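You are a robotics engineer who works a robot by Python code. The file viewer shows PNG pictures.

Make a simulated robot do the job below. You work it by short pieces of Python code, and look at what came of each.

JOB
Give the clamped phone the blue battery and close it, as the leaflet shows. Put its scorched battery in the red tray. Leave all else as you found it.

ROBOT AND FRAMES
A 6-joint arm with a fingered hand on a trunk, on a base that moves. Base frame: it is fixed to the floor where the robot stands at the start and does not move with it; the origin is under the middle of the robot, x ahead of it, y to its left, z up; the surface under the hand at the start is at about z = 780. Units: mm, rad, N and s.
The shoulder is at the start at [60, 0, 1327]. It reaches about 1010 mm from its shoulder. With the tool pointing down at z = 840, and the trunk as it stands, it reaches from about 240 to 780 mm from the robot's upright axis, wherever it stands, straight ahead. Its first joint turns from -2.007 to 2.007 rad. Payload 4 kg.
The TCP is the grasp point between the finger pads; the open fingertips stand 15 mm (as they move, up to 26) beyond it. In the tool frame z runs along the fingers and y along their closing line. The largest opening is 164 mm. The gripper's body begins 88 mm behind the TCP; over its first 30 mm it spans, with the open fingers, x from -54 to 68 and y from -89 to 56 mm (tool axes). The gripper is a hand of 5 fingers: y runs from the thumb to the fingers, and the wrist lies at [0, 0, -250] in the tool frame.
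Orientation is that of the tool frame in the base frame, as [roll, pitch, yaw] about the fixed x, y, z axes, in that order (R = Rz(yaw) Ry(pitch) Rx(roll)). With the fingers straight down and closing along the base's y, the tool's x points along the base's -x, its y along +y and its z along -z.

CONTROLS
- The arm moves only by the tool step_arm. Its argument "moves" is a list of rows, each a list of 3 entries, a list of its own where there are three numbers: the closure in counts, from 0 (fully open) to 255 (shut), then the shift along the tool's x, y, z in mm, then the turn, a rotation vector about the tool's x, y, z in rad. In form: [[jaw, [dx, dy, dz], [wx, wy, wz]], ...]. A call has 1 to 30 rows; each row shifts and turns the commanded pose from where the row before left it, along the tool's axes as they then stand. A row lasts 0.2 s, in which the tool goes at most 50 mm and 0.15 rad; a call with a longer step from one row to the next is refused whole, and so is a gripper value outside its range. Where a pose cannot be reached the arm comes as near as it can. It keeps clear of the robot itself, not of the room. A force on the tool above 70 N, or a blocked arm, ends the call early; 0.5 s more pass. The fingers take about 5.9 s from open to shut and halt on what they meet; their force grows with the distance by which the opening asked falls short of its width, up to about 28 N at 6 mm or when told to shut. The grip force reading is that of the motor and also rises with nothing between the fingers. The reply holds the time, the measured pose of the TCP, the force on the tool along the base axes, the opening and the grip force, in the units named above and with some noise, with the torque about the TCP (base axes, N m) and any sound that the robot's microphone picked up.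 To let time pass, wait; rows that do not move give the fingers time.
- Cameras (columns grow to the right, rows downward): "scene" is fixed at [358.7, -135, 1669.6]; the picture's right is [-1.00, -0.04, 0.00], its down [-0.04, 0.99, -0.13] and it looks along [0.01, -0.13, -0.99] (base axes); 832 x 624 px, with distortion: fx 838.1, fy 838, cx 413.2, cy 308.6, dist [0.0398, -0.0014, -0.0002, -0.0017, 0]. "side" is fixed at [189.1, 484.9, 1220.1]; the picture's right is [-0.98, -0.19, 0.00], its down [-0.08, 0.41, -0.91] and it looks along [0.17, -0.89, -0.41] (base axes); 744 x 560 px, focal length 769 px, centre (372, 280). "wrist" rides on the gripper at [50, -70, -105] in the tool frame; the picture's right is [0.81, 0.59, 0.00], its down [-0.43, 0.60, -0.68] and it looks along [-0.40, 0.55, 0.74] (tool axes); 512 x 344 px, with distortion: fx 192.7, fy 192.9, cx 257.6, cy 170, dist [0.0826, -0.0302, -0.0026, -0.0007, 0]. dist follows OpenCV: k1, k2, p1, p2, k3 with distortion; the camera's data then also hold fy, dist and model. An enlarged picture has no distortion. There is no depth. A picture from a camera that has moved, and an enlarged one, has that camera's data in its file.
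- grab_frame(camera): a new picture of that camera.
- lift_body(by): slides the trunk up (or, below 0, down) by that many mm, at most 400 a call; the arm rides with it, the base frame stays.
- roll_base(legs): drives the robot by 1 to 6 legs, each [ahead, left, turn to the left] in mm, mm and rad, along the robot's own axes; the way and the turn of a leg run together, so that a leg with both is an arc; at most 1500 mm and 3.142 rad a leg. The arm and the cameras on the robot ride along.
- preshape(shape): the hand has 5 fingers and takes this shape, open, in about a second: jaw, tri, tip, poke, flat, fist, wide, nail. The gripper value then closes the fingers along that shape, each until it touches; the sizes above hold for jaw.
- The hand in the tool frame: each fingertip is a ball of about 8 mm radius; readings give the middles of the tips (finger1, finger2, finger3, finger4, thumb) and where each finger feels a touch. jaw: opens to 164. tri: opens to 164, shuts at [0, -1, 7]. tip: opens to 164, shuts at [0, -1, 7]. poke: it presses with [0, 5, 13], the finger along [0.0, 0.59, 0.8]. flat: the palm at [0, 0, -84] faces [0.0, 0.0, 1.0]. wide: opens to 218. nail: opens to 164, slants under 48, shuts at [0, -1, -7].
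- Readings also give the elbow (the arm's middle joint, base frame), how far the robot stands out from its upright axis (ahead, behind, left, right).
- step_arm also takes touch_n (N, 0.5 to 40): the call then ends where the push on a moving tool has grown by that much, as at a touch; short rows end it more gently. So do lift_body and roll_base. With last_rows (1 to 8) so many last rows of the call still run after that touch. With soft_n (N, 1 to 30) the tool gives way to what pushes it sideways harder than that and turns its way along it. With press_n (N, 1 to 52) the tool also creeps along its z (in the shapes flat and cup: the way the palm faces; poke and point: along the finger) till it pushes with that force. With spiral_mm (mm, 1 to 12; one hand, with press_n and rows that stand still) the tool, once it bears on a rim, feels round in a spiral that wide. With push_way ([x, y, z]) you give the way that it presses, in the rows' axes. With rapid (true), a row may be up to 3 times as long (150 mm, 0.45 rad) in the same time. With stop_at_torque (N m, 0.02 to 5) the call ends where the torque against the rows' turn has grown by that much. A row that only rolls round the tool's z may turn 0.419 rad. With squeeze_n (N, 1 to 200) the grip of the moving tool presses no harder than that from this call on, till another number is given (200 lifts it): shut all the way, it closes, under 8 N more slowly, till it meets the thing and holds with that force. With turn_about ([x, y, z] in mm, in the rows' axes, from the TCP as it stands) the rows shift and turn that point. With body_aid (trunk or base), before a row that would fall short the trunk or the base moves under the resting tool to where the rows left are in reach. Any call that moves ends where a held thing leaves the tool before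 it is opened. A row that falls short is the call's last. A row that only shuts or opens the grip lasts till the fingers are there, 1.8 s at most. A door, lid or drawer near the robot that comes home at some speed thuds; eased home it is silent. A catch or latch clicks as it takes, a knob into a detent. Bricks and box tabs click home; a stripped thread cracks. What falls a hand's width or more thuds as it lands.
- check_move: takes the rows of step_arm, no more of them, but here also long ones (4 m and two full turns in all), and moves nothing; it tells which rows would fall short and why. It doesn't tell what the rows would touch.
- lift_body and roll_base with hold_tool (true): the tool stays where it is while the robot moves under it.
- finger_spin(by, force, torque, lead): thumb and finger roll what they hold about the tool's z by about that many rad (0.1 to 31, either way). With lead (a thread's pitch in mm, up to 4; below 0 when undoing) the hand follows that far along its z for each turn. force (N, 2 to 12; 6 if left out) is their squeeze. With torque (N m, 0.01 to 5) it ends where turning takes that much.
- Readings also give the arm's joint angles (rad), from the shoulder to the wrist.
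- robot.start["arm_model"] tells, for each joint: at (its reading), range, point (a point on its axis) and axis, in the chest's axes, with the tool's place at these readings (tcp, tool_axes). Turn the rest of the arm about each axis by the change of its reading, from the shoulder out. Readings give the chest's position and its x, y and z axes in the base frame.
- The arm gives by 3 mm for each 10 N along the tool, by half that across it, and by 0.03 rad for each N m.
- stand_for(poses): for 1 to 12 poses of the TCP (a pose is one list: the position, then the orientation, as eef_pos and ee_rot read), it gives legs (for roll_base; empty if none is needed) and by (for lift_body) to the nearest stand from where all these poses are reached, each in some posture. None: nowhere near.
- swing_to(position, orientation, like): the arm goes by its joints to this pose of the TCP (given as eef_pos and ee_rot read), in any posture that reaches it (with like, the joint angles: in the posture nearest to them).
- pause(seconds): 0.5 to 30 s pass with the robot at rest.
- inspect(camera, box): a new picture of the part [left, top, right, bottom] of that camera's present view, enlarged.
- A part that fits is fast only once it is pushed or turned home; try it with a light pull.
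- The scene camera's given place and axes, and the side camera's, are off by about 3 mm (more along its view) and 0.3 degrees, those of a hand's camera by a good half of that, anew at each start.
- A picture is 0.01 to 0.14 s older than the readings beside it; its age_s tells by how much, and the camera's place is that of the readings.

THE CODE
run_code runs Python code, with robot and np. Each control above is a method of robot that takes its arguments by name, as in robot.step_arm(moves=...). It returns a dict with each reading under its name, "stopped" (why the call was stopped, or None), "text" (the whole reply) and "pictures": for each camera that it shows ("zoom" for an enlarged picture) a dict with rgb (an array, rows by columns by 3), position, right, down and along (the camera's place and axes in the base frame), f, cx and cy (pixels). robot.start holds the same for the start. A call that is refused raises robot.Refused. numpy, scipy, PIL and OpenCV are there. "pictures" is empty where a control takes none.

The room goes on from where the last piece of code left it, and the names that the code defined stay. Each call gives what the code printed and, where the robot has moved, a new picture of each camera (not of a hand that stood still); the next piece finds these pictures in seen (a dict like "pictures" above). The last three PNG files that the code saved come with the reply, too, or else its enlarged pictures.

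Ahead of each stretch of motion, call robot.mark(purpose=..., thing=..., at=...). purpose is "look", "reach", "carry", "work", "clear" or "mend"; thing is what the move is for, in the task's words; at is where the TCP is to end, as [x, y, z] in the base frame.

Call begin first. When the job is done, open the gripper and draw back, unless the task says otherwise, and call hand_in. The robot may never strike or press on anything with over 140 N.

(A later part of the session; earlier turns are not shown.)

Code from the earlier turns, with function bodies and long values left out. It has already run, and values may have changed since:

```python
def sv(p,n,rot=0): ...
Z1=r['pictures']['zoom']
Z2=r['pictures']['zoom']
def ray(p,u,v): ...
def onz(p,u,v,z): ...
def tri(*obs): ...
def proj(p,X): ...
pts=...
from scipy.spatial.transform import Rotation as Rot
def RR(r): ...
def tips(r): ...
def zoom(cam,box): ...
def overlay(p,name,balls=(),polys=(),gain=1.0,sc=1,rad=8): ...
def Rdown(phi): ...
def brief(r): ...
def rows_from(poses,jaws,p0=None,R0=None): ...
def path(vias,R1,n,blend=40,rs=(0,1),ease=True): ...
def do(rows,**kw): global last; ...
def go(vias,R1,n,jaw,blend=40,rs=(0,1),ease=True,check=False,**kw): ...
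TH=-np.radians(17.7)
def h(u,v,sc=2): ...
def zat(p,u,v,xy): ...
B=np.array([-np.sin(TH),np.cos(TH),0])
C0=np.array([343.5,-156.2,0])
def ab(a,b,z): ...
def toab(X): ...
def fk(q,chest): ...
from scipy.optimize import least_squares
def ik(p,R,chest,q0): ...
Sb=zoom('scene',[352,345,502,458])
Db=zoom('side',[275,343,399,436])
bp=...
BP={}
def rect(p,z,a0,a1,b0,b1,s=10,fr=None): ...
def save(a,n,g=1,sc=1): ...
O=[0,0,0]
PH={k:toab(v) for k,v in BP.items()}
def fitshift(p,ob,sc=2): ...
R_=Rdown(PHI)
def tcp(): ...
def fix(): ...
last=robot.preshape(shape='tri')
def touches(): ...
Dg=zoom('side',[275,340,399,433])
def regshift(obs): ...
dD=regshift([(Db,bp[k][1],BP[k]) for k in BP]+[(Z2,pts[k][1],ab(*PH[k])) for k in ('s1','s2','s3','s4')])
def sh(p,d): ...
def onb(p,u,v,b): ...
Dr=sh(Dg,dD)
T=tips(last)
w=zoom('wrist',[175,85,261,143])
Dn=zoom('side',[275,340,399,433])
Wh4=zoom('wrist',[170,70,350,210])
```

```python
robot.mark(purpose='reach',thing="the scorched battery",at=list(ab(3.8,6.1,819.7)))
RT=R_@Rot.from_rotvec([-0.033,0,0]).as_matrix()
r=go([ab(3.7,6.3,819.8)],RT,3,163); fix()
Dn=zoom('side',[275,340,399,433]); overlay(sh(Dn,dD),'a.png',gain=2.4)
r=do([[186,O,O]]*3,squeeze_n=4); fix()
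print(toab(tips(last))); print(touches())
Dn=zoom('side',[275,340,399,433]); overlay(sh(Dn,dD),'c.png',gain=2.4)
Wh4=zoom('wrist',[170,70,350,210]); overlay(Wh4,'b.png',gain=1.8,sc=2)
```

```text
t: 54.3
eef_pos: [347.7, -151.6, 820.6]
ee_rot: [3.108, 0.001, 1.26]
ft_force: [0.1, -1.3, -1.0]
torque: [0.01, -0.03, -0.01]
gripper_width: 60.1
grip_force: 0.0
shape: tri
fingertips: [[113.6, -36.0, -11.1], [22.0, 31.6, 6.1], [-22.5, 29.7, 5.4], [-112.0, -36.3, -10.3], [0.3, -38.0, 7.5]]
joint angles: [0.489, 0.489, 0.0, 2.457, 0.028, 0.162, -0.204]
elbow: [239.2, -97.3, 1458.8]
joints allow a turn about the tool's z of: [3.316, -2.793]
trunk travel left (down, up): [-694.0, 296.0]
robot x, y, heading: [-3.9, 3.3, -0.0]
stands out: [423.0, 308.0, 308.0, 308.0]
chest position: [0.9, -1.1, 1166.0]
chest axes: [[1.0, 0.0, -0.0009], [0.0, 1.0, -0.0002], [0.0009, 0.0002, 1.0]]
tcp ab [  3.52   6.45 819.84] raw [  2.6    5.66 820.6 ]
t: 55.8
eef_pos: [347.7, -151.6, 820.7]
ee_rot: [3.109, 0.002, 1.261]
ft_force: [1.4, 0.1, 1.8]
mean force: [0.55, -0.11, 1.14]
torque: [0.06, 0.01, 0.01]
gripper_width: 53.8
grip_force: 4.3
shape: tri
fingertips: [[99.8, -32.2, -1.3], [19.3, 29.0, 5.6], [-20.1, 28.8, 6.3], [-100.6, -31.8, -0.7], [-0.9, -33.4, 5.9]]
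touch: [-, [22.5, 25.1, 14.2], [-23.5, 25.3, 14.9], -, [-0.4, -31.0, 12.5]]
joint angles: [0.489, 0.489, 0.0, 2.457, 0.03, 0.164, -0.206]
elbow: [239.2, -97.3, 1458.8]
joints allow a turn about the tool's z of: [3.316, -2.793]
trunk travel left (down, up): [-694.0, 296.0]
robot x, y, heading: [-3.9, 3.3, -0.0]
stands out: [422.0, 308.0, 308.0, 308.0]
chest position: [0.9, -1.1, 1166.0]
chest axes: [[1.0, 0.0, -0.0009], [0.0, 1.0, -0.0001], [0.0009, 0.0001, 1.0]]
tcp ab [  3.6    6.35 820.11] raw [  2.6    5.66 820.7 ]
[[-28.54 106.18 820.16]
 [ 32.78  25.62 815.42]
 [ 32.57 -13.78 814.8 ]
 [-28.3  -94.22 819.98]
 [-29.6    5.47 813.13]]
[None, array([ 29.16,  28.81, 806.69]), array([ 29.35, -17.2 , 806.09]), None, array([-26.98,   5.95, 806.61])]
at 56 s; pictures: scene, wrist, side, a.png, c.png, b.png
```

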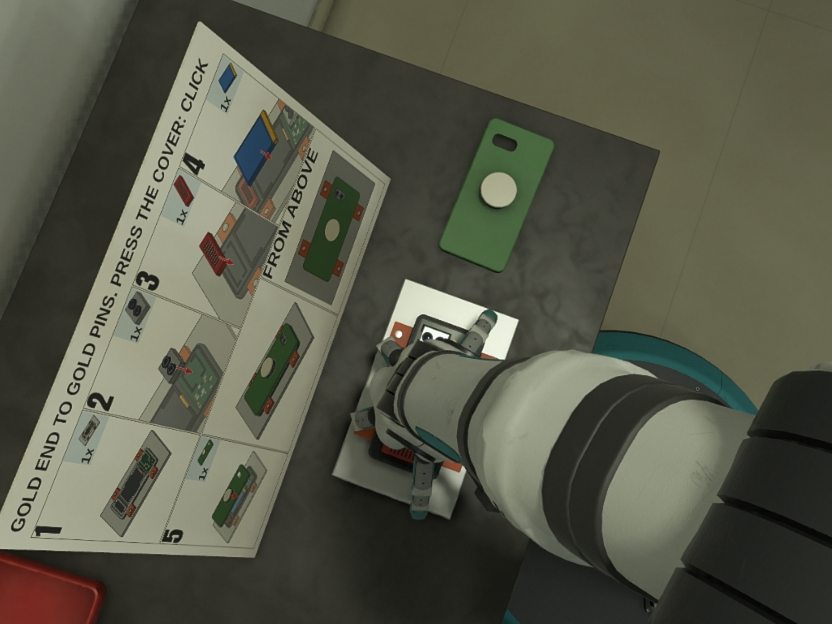

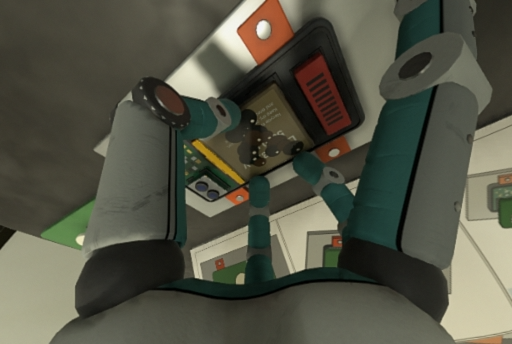

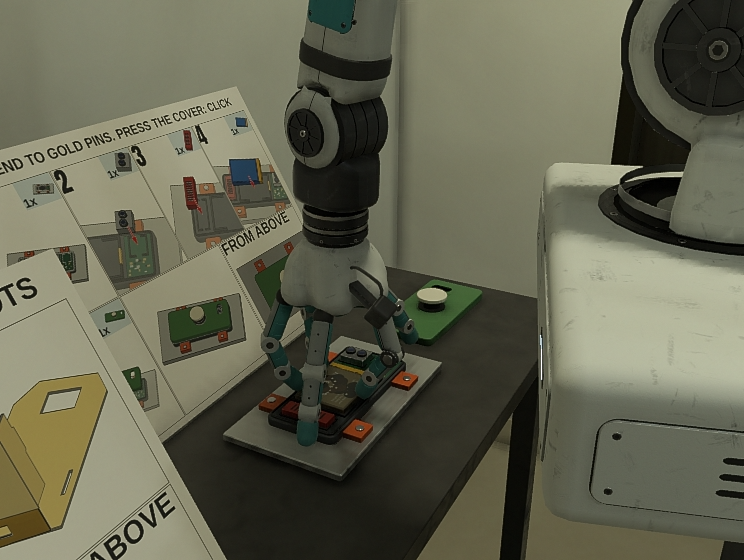

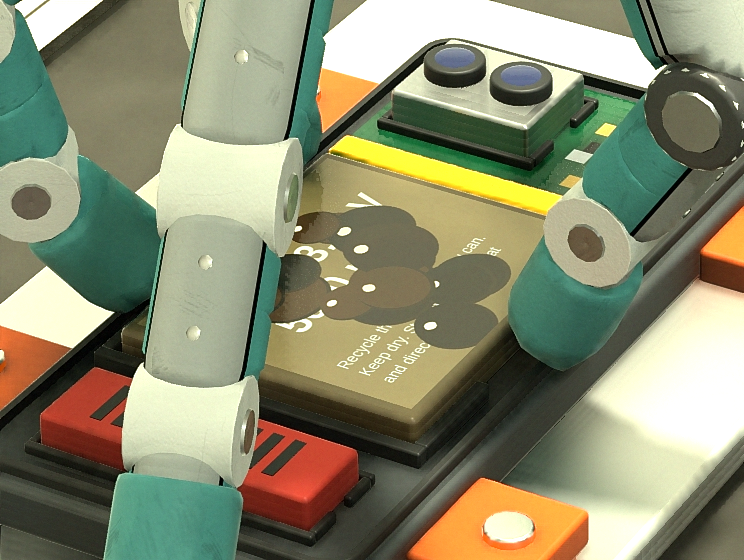

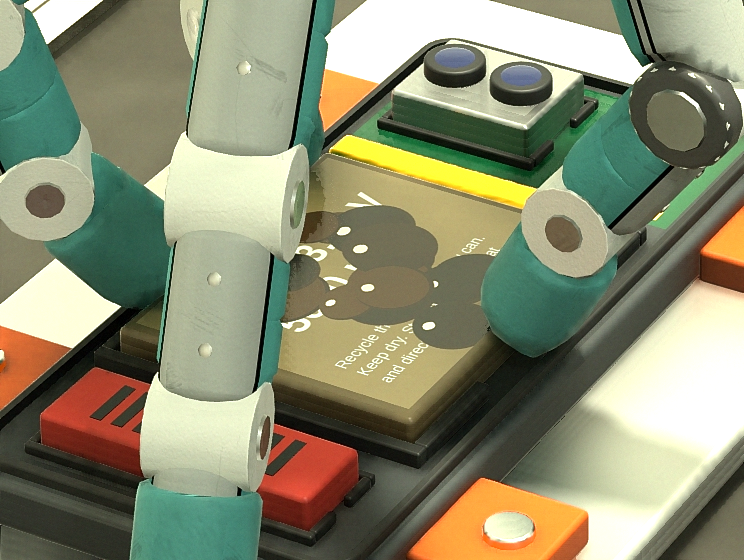

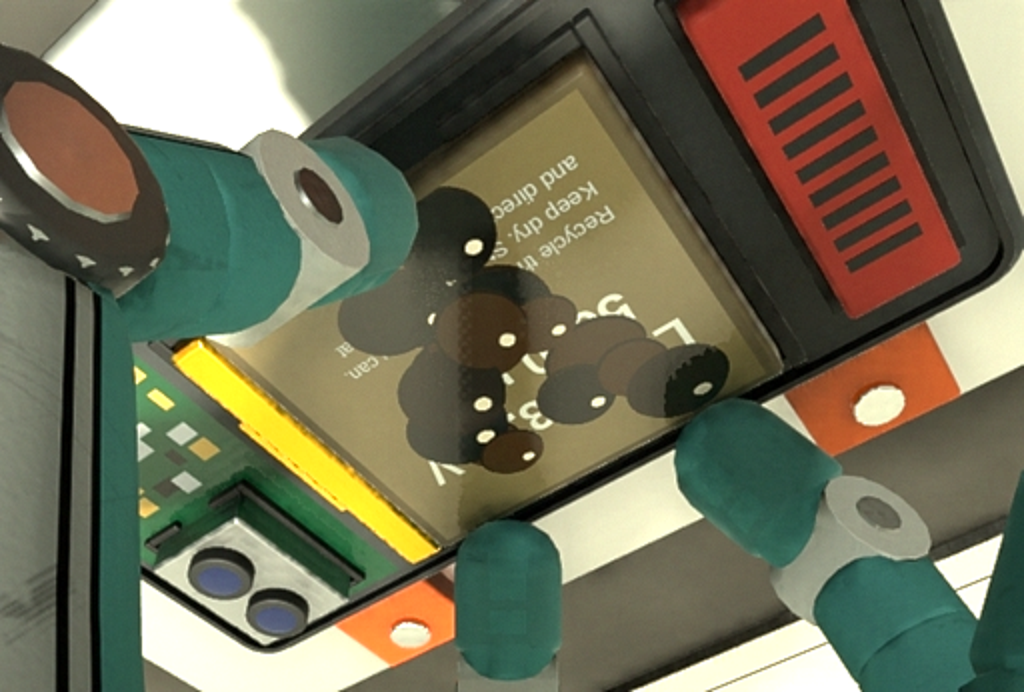

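```python
GRIP1=last
robot.mark(purpose='carry',thing="the scorched battery",at=list(ab(3.6,6.3,832)))
r=go([ab(3.6,6.3,830)],None,6,186); fix()
print(toab(tips(last))); print(touches())
Dn=zoom('side',[275,340,399,433]); overlay(sh(Dn,dD),'c.png',gain=2.4)
Wh5=zoom('wrist',[170,70,350,210]); overlay(Wh5,'b.png',gain=1.8,sc=2)
```

```text
t: 57.0
eef_pos: [348.6, -151.4, 826.2]
ee_rot: [3.107, 0.002, 1.261]
ft_force: [1.4, -1.4, 0.8]
torque: [-0.04, -0.01, 0.03]
gripper_width: 52.5
grip_force: 4.0
shape: tri
fingertips: [[97.7, -31.3, 0.4], [20.3, 28.0, 5.6], [-20.4, 27.6, 5.9], [-97.2, -31.7, -0.2], [0.3, -29.8, 5.5]]
touch: [-, [23.7, 24.3, 14.6], [-23.2, 24.0, 14.9], -, -]
joint angles: [0.489, 0.463, 0.0, 2.464, 0.028, 0.18, -0.206]
elbow: [227.4, -90.4, 1464.0]
joints allow a turn about the tool's z of: [3.142, -2.793]
trunk travel left (down, up): [-694.0, 296.0]
robot x, y, heading: [-3.9, 3.3, -0.0]
stands out: [421.0, 308.0, 308.0, 308.0]
chest position: [1.1, -1.2, 1166.0]
chest axes: [[1.0, 0.0, -0.0011], [0.0, 1.0, -0.0001], [0.0011, 0.0001, 1.0]]
stopped in row 5: the held thing left the tool; the commanded pose is now the measured one
tcp ab [  2.96   5.35 827.56] raw [  3.4    6.12 826.2 ]
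[[-28.22 103.08 825.88]
 [ 31.16  25.62 822.89]
 [ 30.73 -15.08 822.66]
 [-28.81 -91.82 826.86]
 [-26.63   5.67 821.03]]
[None, array([ 27.77,  29.  , 813.76]), array([ 27.44, -17.9 , 813.55]), None, None]
at 58 s; pictures: scene, wrist, side, c.png, b.png
```

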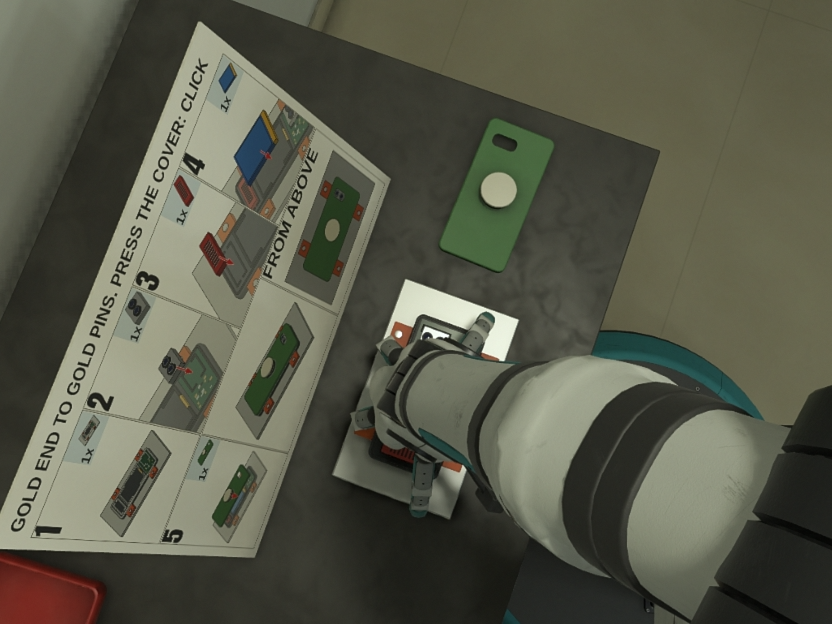

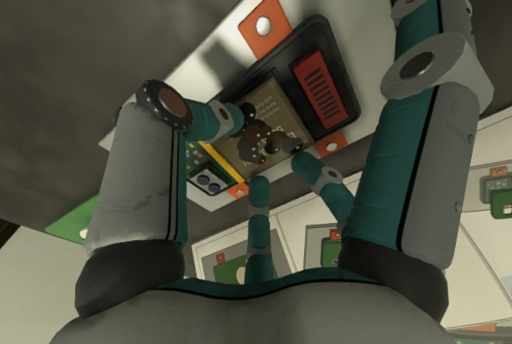

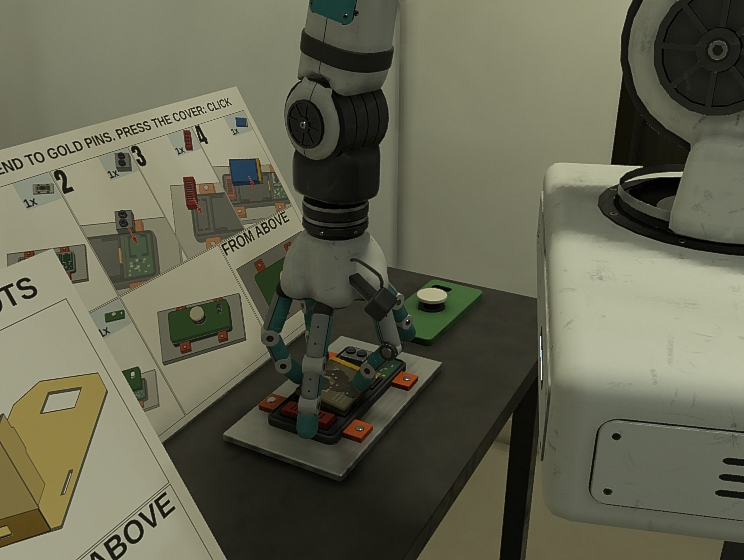

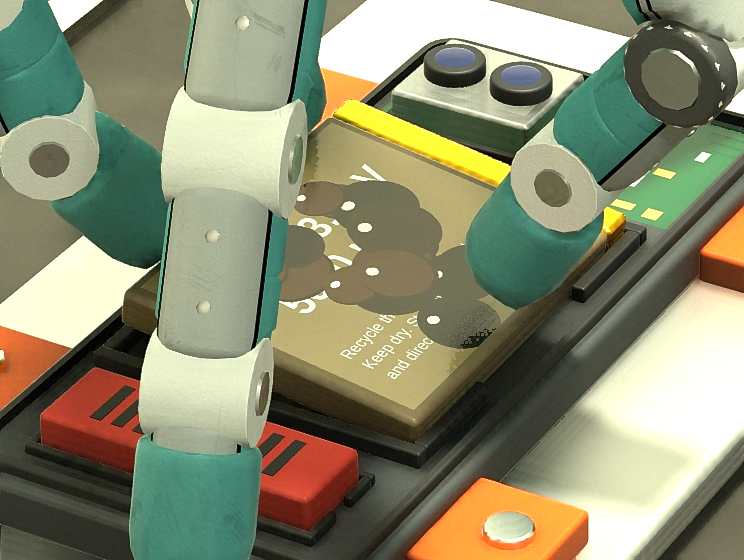

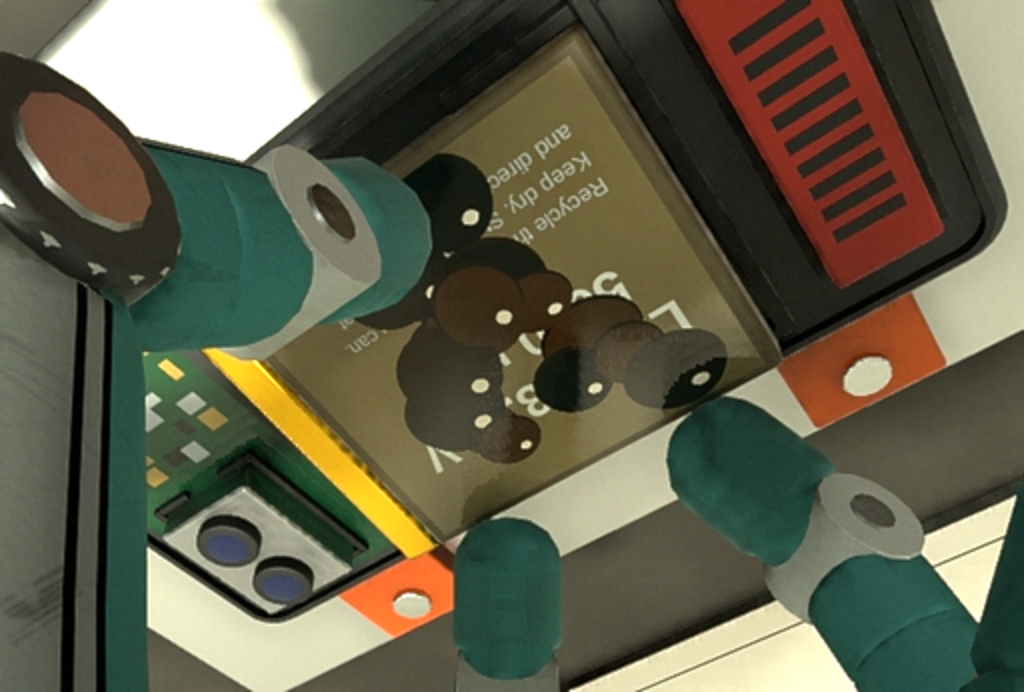

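```python
robot.mark(purpose='mend',thing="the scorched battery",at=list(ab(3.8,6.2,819.4)))
RT=R_@Rot.from_rotvec([-0.012,0,0]).as_matrix()
ps=[(ab(3.5,6.0,825.5),RR(last)),(ab(3.7,6.2,823.3),RT),(ab(3.7,6.2,822.8),RT),(ab(3.7,6.2,822.4),RT),(ab(3.7,6.2,822),RT),(ab(3.7,6.2,821.5),RT),(ab(3.7,6.2,820.3),RT),(ab(3.7,6.2,819.5),RT)]
r=do(rows_from(ps,[186,186,186,163,163,163,163,163])); fix()
print(toab(tips(last))); print(touches())
Dn=zoom('side',[275,340,399,433]); overlay(sh(Dn,dD),'a.png',gain=2.4)
```

```text
t: 60.7
eef_pos: [349.5, -151.4, 818.4]
ee_rot: [3.129, 0.0, 1.259]
ft_force: [0.3, 0.6, 1.7]
torque: [-0.06, -0.04, 0.01]
gripper_width: 59.1
grip_force: 0.0
shape: tri
fingertips: [[112.6, -36.7, -11.2], [22.0, 29.5, 6.0], [-21.7, 31.5, 6.3], [-111.3, -37.4, -11.4], [0.8, -36.4, 7.3]]
touch: [-, -, [-24.8, 27.3, 15.8], -, -]
joint angles: [0.485, 0.497, 0.0, 2.442, 0.014, 0.188, -0.188]
elbow: [242.7, -94.4, 1453.7]
joints allow a turn about the tool's z of: [3.142, -2.793]
trunk travel left (down, up): [-694.0, 296.0]
robot x, y, heading: [-3.9, 3.3, -0.0]
stands out: [424.0, 308.0, 308.0, 308.0]
chest position: [0.9, -1.1, 1166.1]
chest axes: [[1.0, 0.0, -0.001], [0.0, 1.0, -0.0002], [0.001, 0.0002, 1.0]]
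tcp ab [  2.66   7.22 818.58] raw [  4.26   6.4  818.4 ]
[[ -33.85  119.93  829.32]
 [  32.3    29.14  812.95]
 [  34.18  -14.57  812.68]
 [ -35.2  -103.97  829.51]
 [ -33.64    8.13  810.82]]
[None, None, array([ 30.09, -17.65, 803.13]), None, None]
at 61 s; pictures: scene, wrist, side, a.png
```

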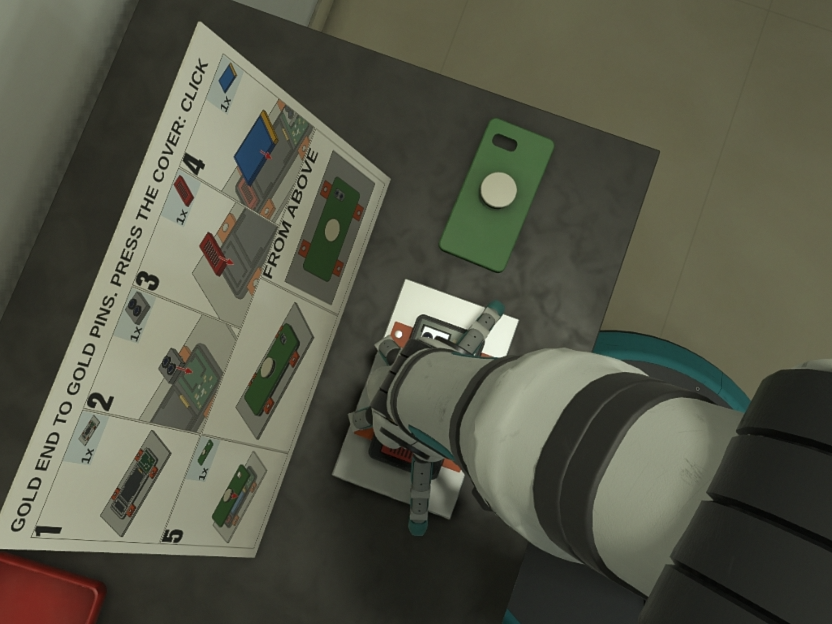

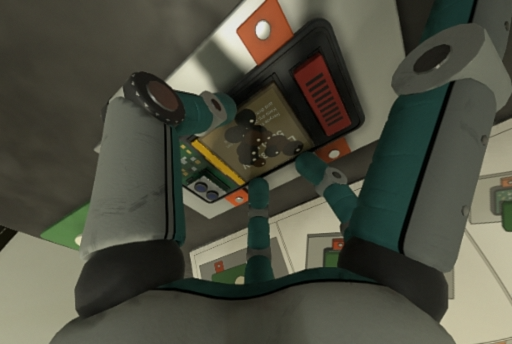

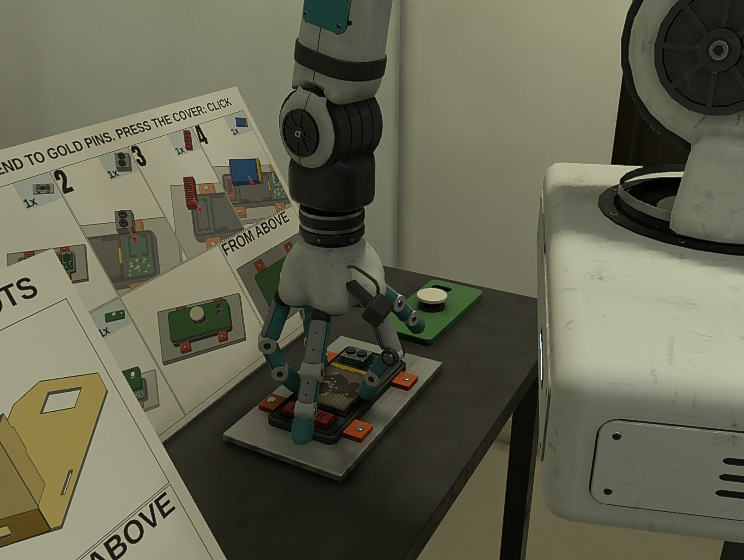

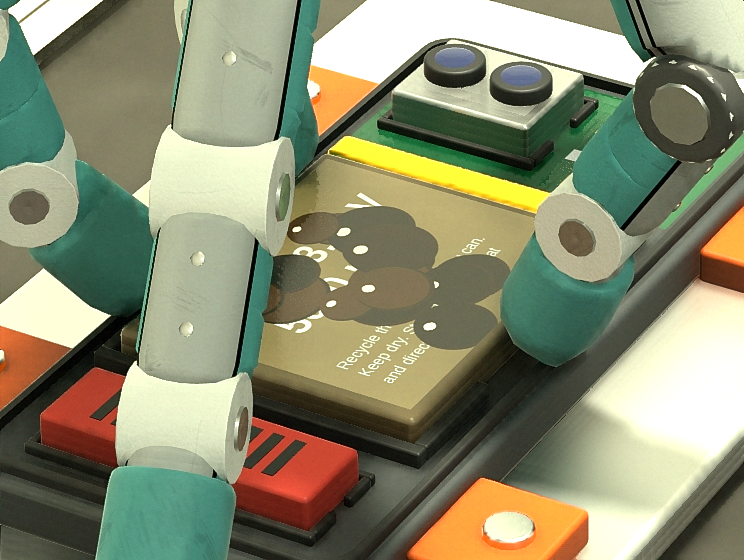

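```python
def fix():
    last['eef_raw']=last.get('eef_raw',last['eef_pos']); c=tcp(); last['eef_pos']=list((c+np.array(last['eef_raw']))/2); print('tcp ab',toab(last['eef_pos']),'cam',toab(c),'raw',toab(last['eef_raw']))
def brief(r):
    skip=('elbow','joints allow','trunk travel','robot x','stands out','chest')
    print('\n'.join(l for l in r['text'].split('\n') if not l.startswith(skip)))
robot.mark(purpose='reach',thing="the scorched battery",at=list(ab(3.6,6.5,819.3)))
r=do([[163,[0,0,-0.8],O]]+[[200,O,O]]*3,squeeze_n=12); fix()
print(toab(tips(last))); print(touches())
Dn=zoom('side',[275,340,399,433]); overlay(sh(Dn,dD),'a.png',gain=2.4)
Wh4=zoom('wrist',[170,70,350,210]); overlay(Wh4,'b.png',gain=1.8,sc=2)
```

```text
t: 62.3
eef_pos: [350.0, -151.8, 819.8]
ee_rot: [3.131, 0.0, 1.259]
ft_force: [0.3, 0.1, 3.7]
mean force: [1.35, -0.26, 2.56]
torque: [0.02, 0.06, 0.01]
gripper_width: 52.4
grip_force: 12.0
shape: tri
fingertips: [[100.1, -32.8, 0.1], [18.7, 28.2, 5.4], [-18.2, 28.3, 6.4], [-97.7, -32.0, 0.7], [-0.1, -31.4, 5.3]]
touch: [-, [21.0, 23.9, 15.7], [-20.7, 24.3, 15.4], -, [1.3, -31.6, 13.9]]
joint angles: [0.487, 0.496, 0.0, 2.438, 0.012, 0.197, -0.188]
tcp ab [  4.86   5.87 819.92] cam [  4.87   5.58 820.04] raw [  4.85   6.17 819.8 ]
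[[-27.65 106.07 819.47]
 [ 33.17  24.49 814.82]
 [ 33.18 -12.41 813.82]
 [-27.41 -91.73 818.88]
 [-26.48   5.86 814.29]]
[None, array([ 28.99,  26.81, 804.47]), array([ 29.27, -14.9 , 804.78]), None, array([-26.58,   7.26, 805.69])]
at 62 s; pictures: scene, wrist, side, a.png, b.png
```

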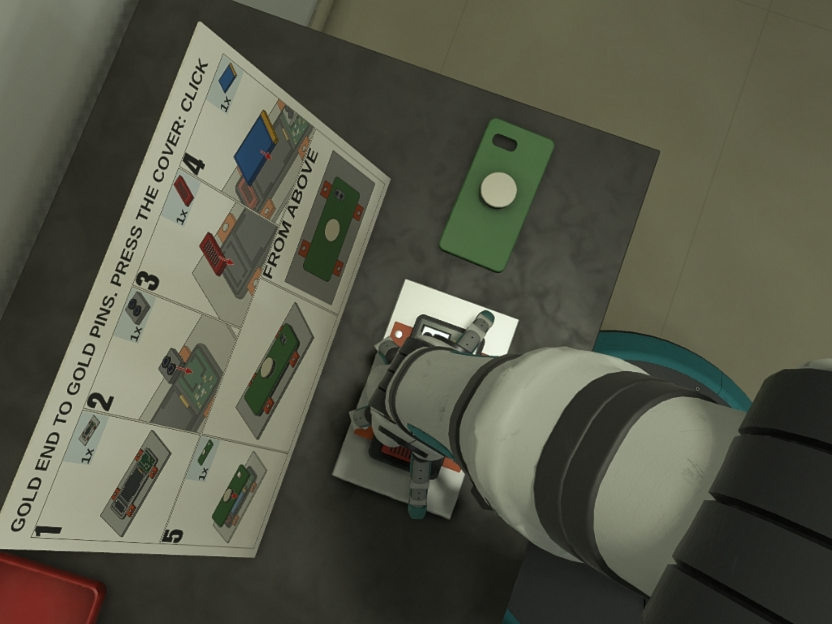

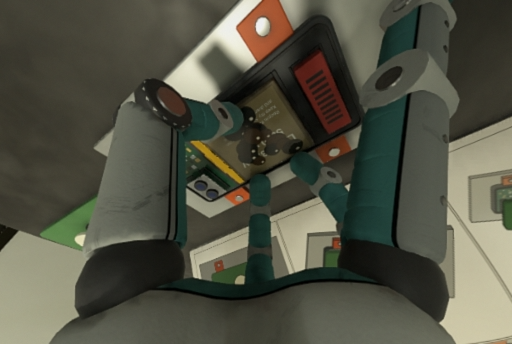

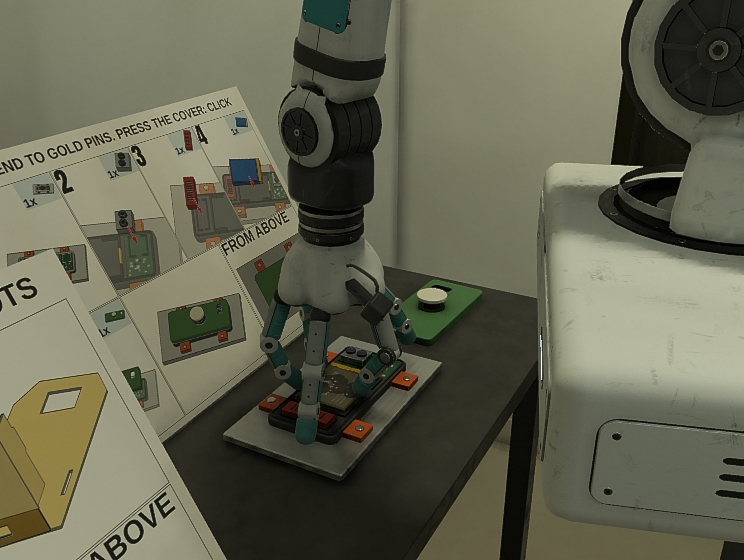

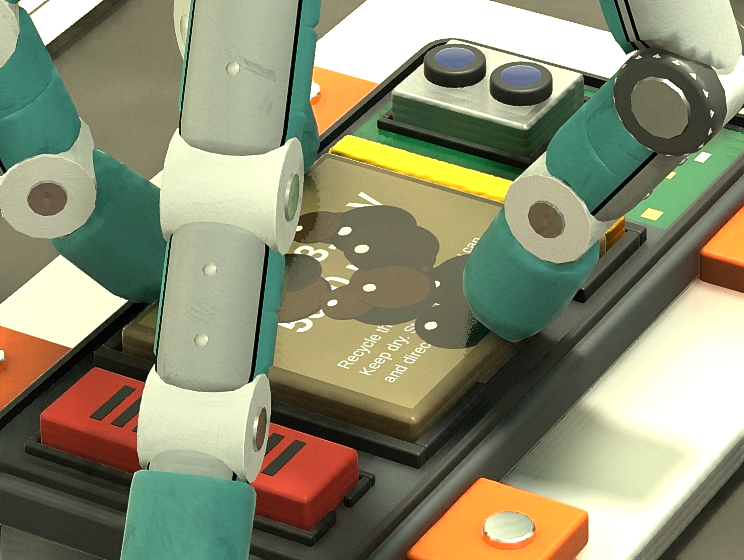

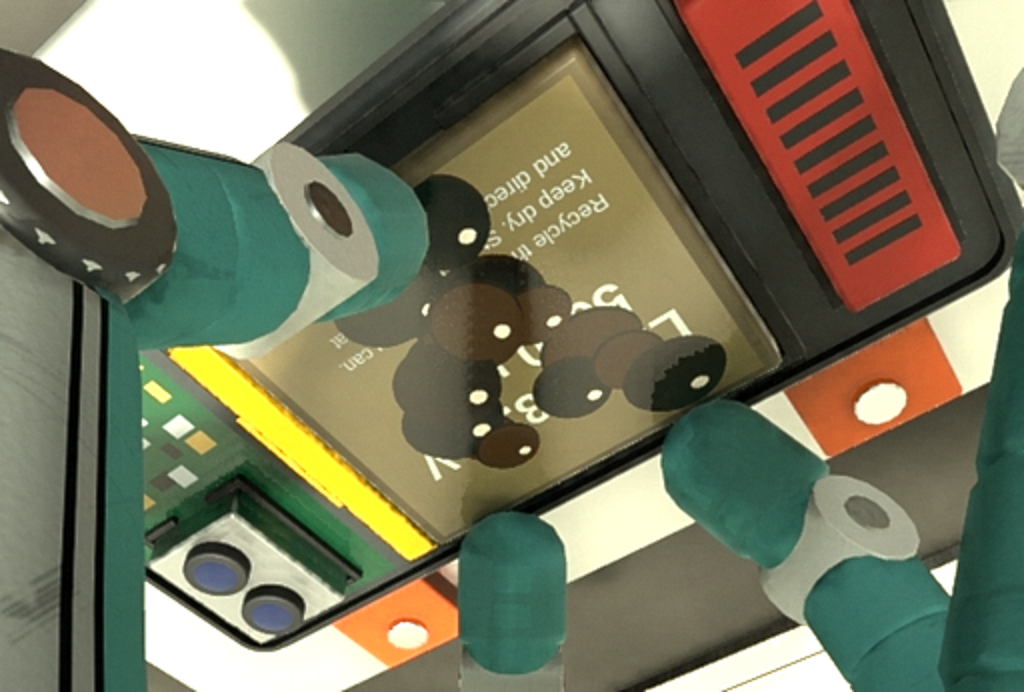

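```python
GRIP3=last; WG3=Wh4
robot.mark(purpose='carry',thing="the scorched battery",at=list(ab(4.5,6,830)))
r=do([[200,[0,y,-d],O] for y,d in ((.3,.5),(.3,.5),(.2,.6),(0,.8),(0,1),(0,1.5),(0,2),(0,2),(0,1.5))]); fix()
print(toab(tips(last))); print(touches())
Dn=zoom('side',[275,340,399,433]); overlay(sh(Dn,dD),'a.png',gain=2.4)
Wh5=zoom('wrist',[170,70,350,210]); overlay(Wh5,'b.png',gain=1.8,sc=2)
```

```text
t: 64.5
eef_pos: [349.1, -151.4, 830.0]
ee_rot: [3.129, 0.0, 1.259]
ft_force: [-0.5, -0.1, -0.1]
torque: [0.04, -0.01, -0.02]
gripper_width: 52.6
grip_force: 11.6
shape: tri
fingertips: [[97.4, -30.7, 1.9], [15.7, 26.7, 4.9], [-16.9, 27.1, 6.3], [-90.1, -29.0, 4.7], [-0.1, -31.4, 5.3]]
touch: [-, [18.8, 23.2, 14.0], [-18.1, 22.6, 13.5], -, [0.8, -32.4, 13.8]]
joint angles: [0.487, 0.459, 0.0, 2.449, 0.012, 0.222, -0.188]
tcp ab [  3.84   6.46 829.99] cam [  3.8    6.64 829.98] raw [  3.88   6.28 830.  ]
[[-26.56 103.95 827.7 ]
 [ 30.64  22.08 825.43]
 [ 30.96 -10.52 824.03]
 [-25.36 -83.56 824.93]
 [-27.5    6.45 824.3 ]]
[None, array([ 27.26,  25.19, 816.28]), array([ 26.55, -11.71, 816.78]), None, array([-28.39,   7.35, 815.78])]
at 65 s; pictures: scene, wrist, side, a.png, b.png
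```

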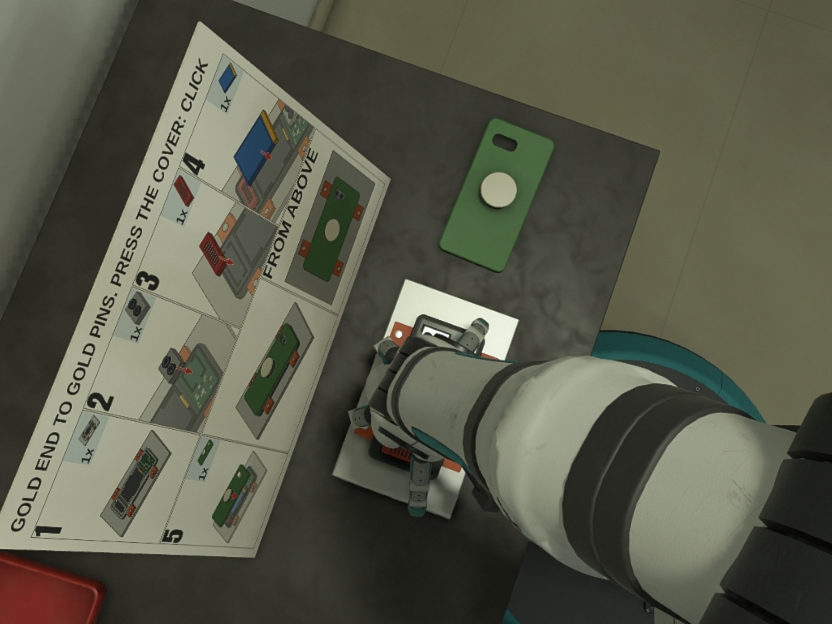

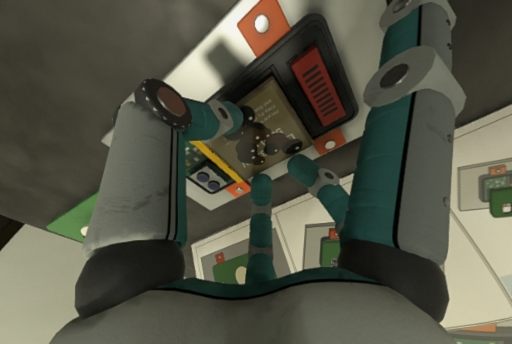

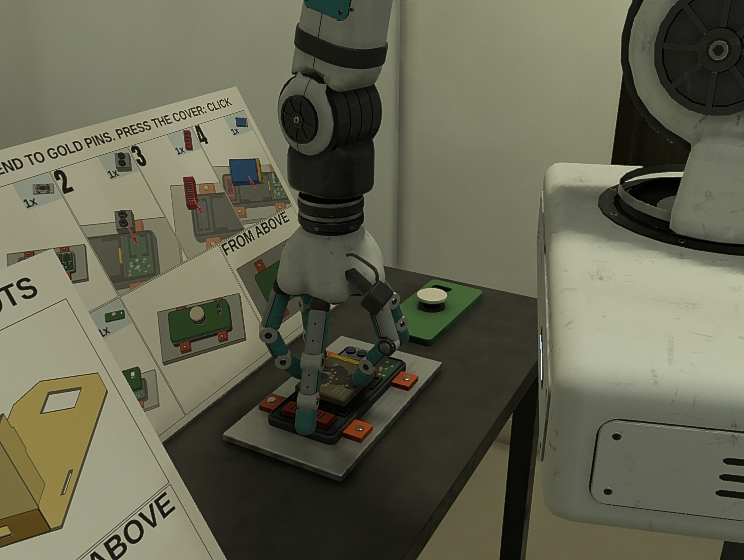

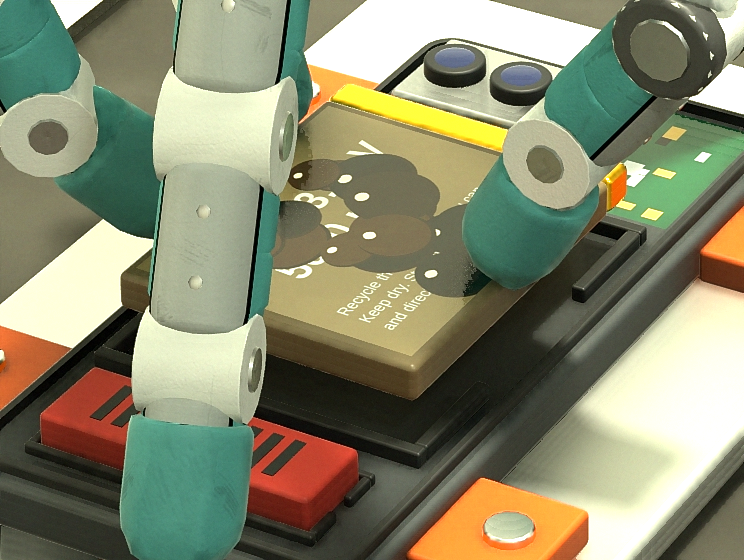

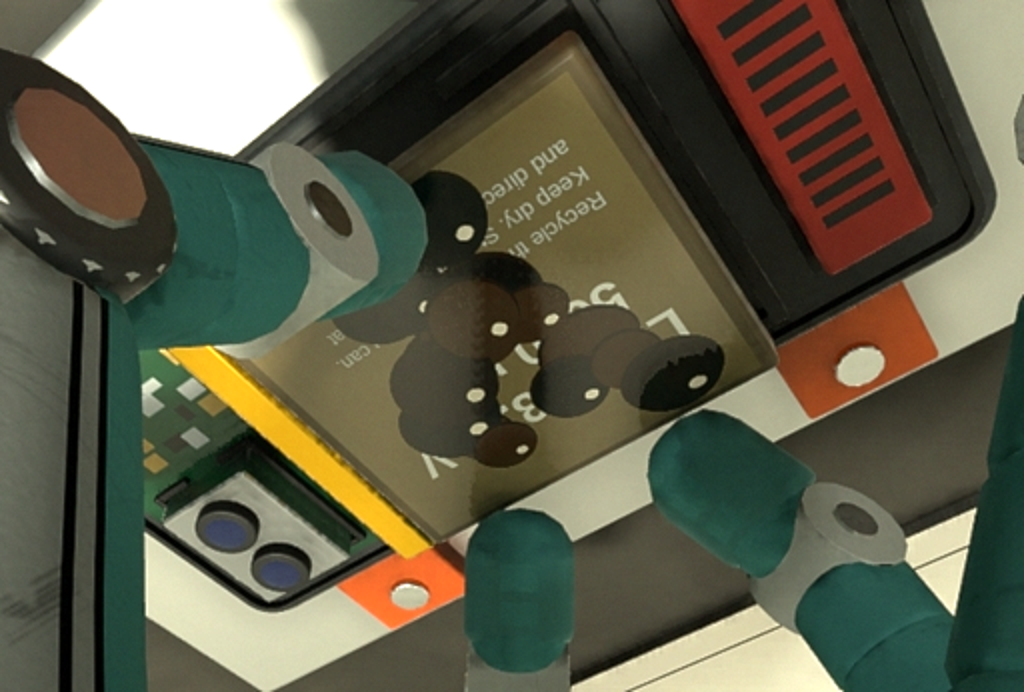

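```python
import time
w1=zoom('wrist',[235,135,321,193])
last=robot.pause(seconds=2.0); brief(last); fix()
w2=zoom('wrist',[235,135,321,193])
save(np.vstack([w1['rgb'],w2['rgb']]),'a.png',2.5,2)
d=np.abs(w1['rgb'].astype(int)-w2['rgb']); save(d,'b.png',6,1)
```

```text
t: 66.5
eef_pos: [349.0, -151.4, 829.8]
ee_rot: [3.129, 0.0, 1.259]
ft_force: [-0.3, -0.2, -0.8]
mean force: [-0.21, -0.01, -0.8]
torque: [-0.01, 0.04, 0.0]
gripper_width: 52.6
grip_force: 11.7
shape: tri
fingertips: [[97.4, -30.7, 1.9], [15.7, 26.7, 4.9], [-16.9, 27.1, 6.3], [-90.1, -29.0, 4.7], [-0.1, -31.4, 5.3]]
touch: [-, [18.8, 23.4, 13.8], [-19.3, 23.4, 13.9], -, [0.3, -31.4, 14.2]]
joint angles: [0.487, 0.459, 0.0, 2.449, 0.012, 0.222, -0.188]
tcp ab [  3.74   6.43 829.79] cam [  3.7    6.61 829.78] raw [  3.78   6.24 829.8 ]
at 67 s; pictures: scene, wrist, side, a.png, b.png
```

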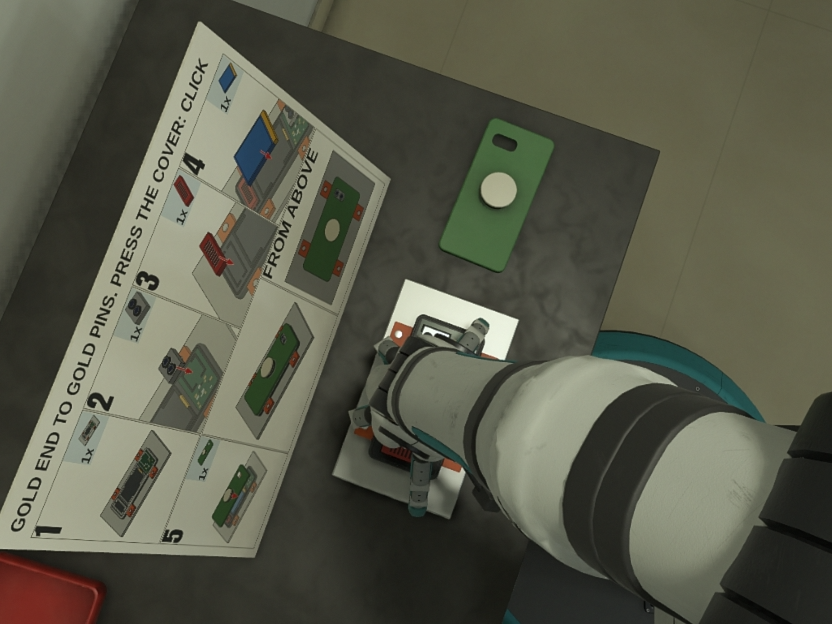

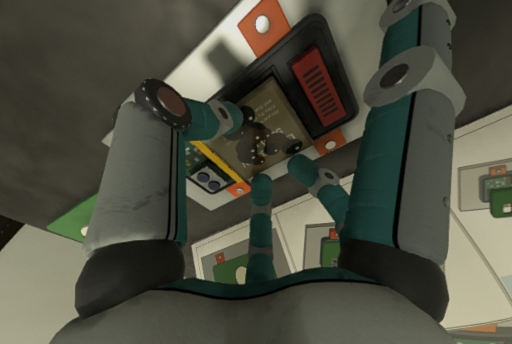

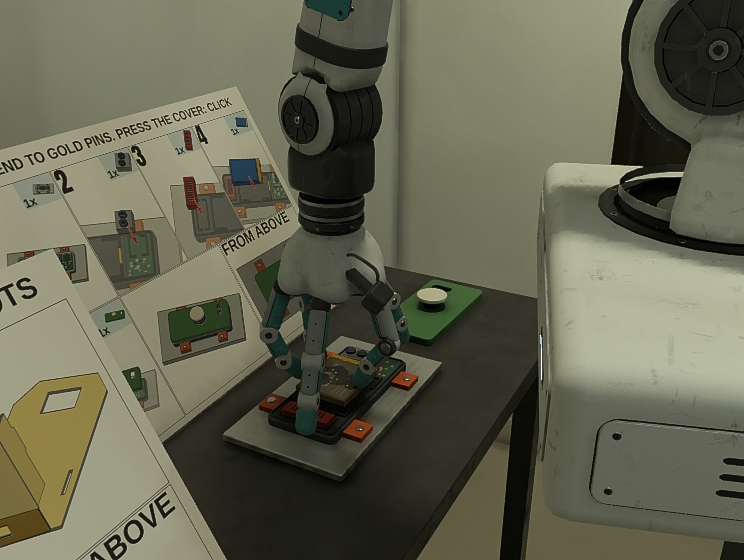

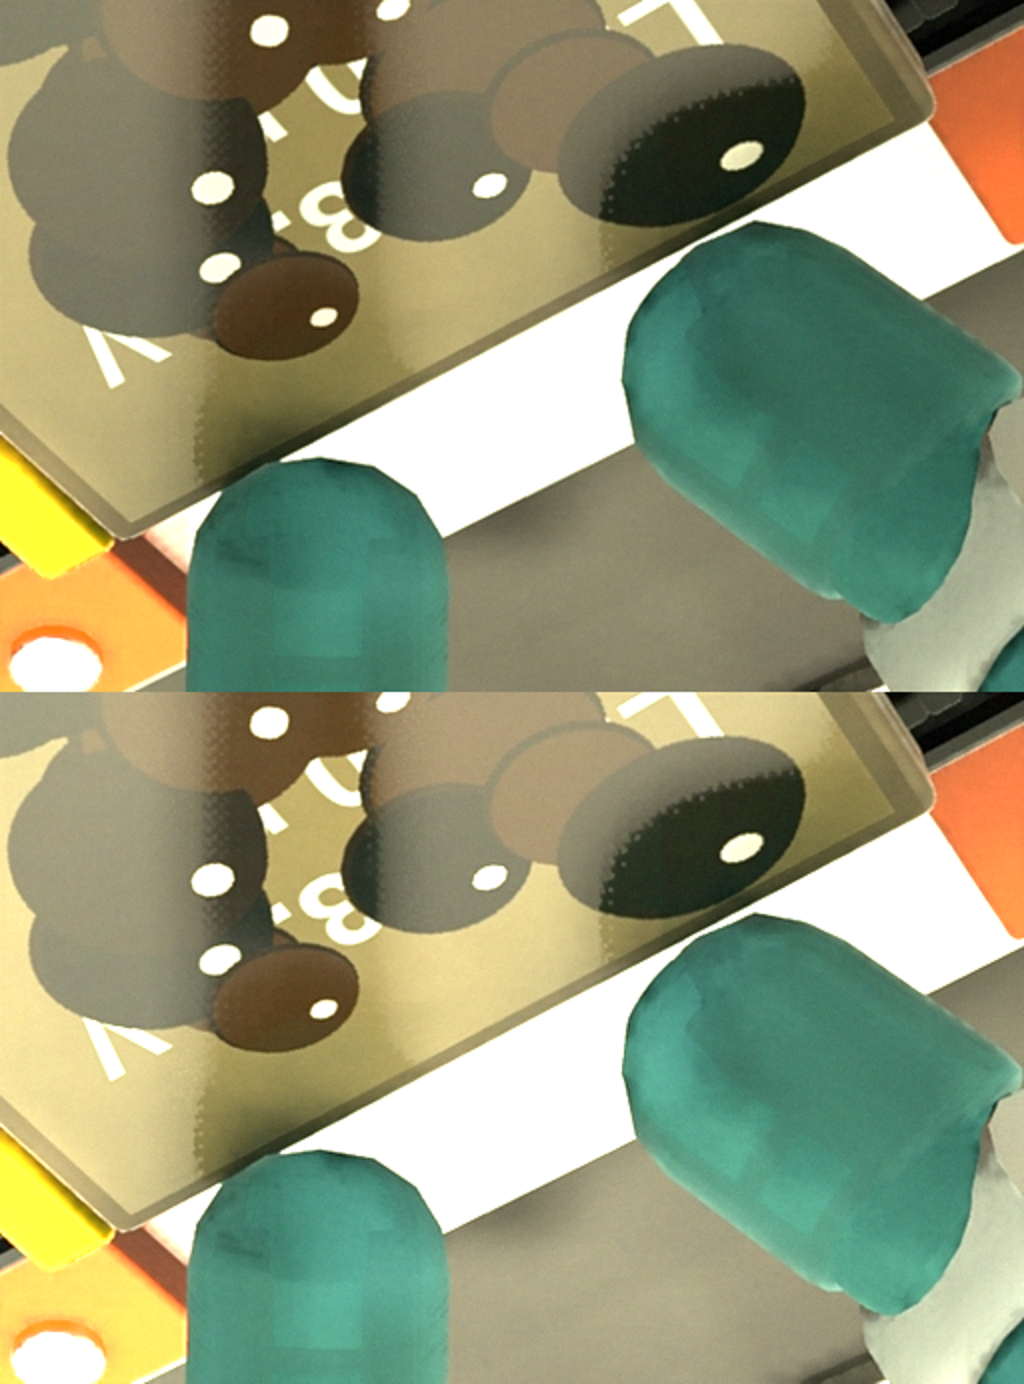

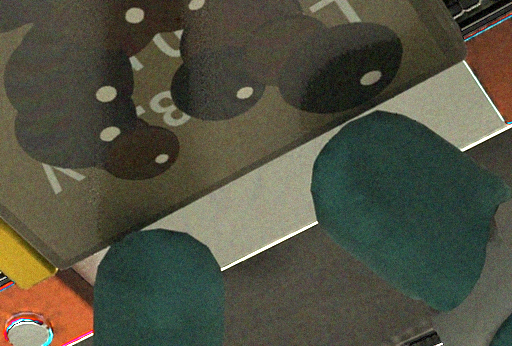

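```python
robot.mark(purpose='carry',thing="the scorched battery",at=list(ab(300,360,815)))
R2=Rdown(TH)
V=[ab(4,6,890),ab(70,110,1075),ab(160,270,1080)]
go(V,R2,28,200,blend=[40,70],rs=(0.2,1),check=True)
r=go(V,R2,28,200,blend=[40,70],rs=(0.2,1)); fix()
WA=zoom('wrist',[0,0,512,344]); 
WB=zoom('wrist',[150,0,400,170]); save(WB['rgb'],'a.png',1.8,2)
```

```text
25.386103214449445 0.0902114650268734
every row is in reach
fingertips at the last pose, as now bent (base frame): [[477.0, 52.0, 1078.0], [572.0, 83.0, 1075.0], [603.0, 73.0, 1074.0], [656.0, -2.0, 1075.0], [570.0, 23.0, 1075.0]]
t: 73.0
eef_pos: [578.2, 52.0, 1081.6]
ee_rot: [-3.141, -0.004, 2.829]
ft_force: [0.1, -0.4, -0.6]
torque: [-0.03, 0.0, 0.0]
gripper_width: 52.5
grip_force: 12.5
shape: tri
fingertips: [[97.4, -30.7, 1.9], [15.7, 26.7, 4.9], [-16.9, 27.1, 6.3], [-90.1, -29.0, 4.7], [0.0, -30.8, 6.1]]
touch: [-, [18.8, 22.8, 14.5], [-18.5, 23.0, 14.0], -, [-0.2, -33.1, 14.0]]
joint angles: [-0.099, 0.312, 0.0, 1.754, 0.002, 1.077, -1.161]
tcp ab [ 160.46  269.6  1080.93] cam [ 160.62  269.5  1080.26] raw [ 160.29  269.7  1081.6 ]
at 73 s; pictures: scene, wrist, side, a.png
```

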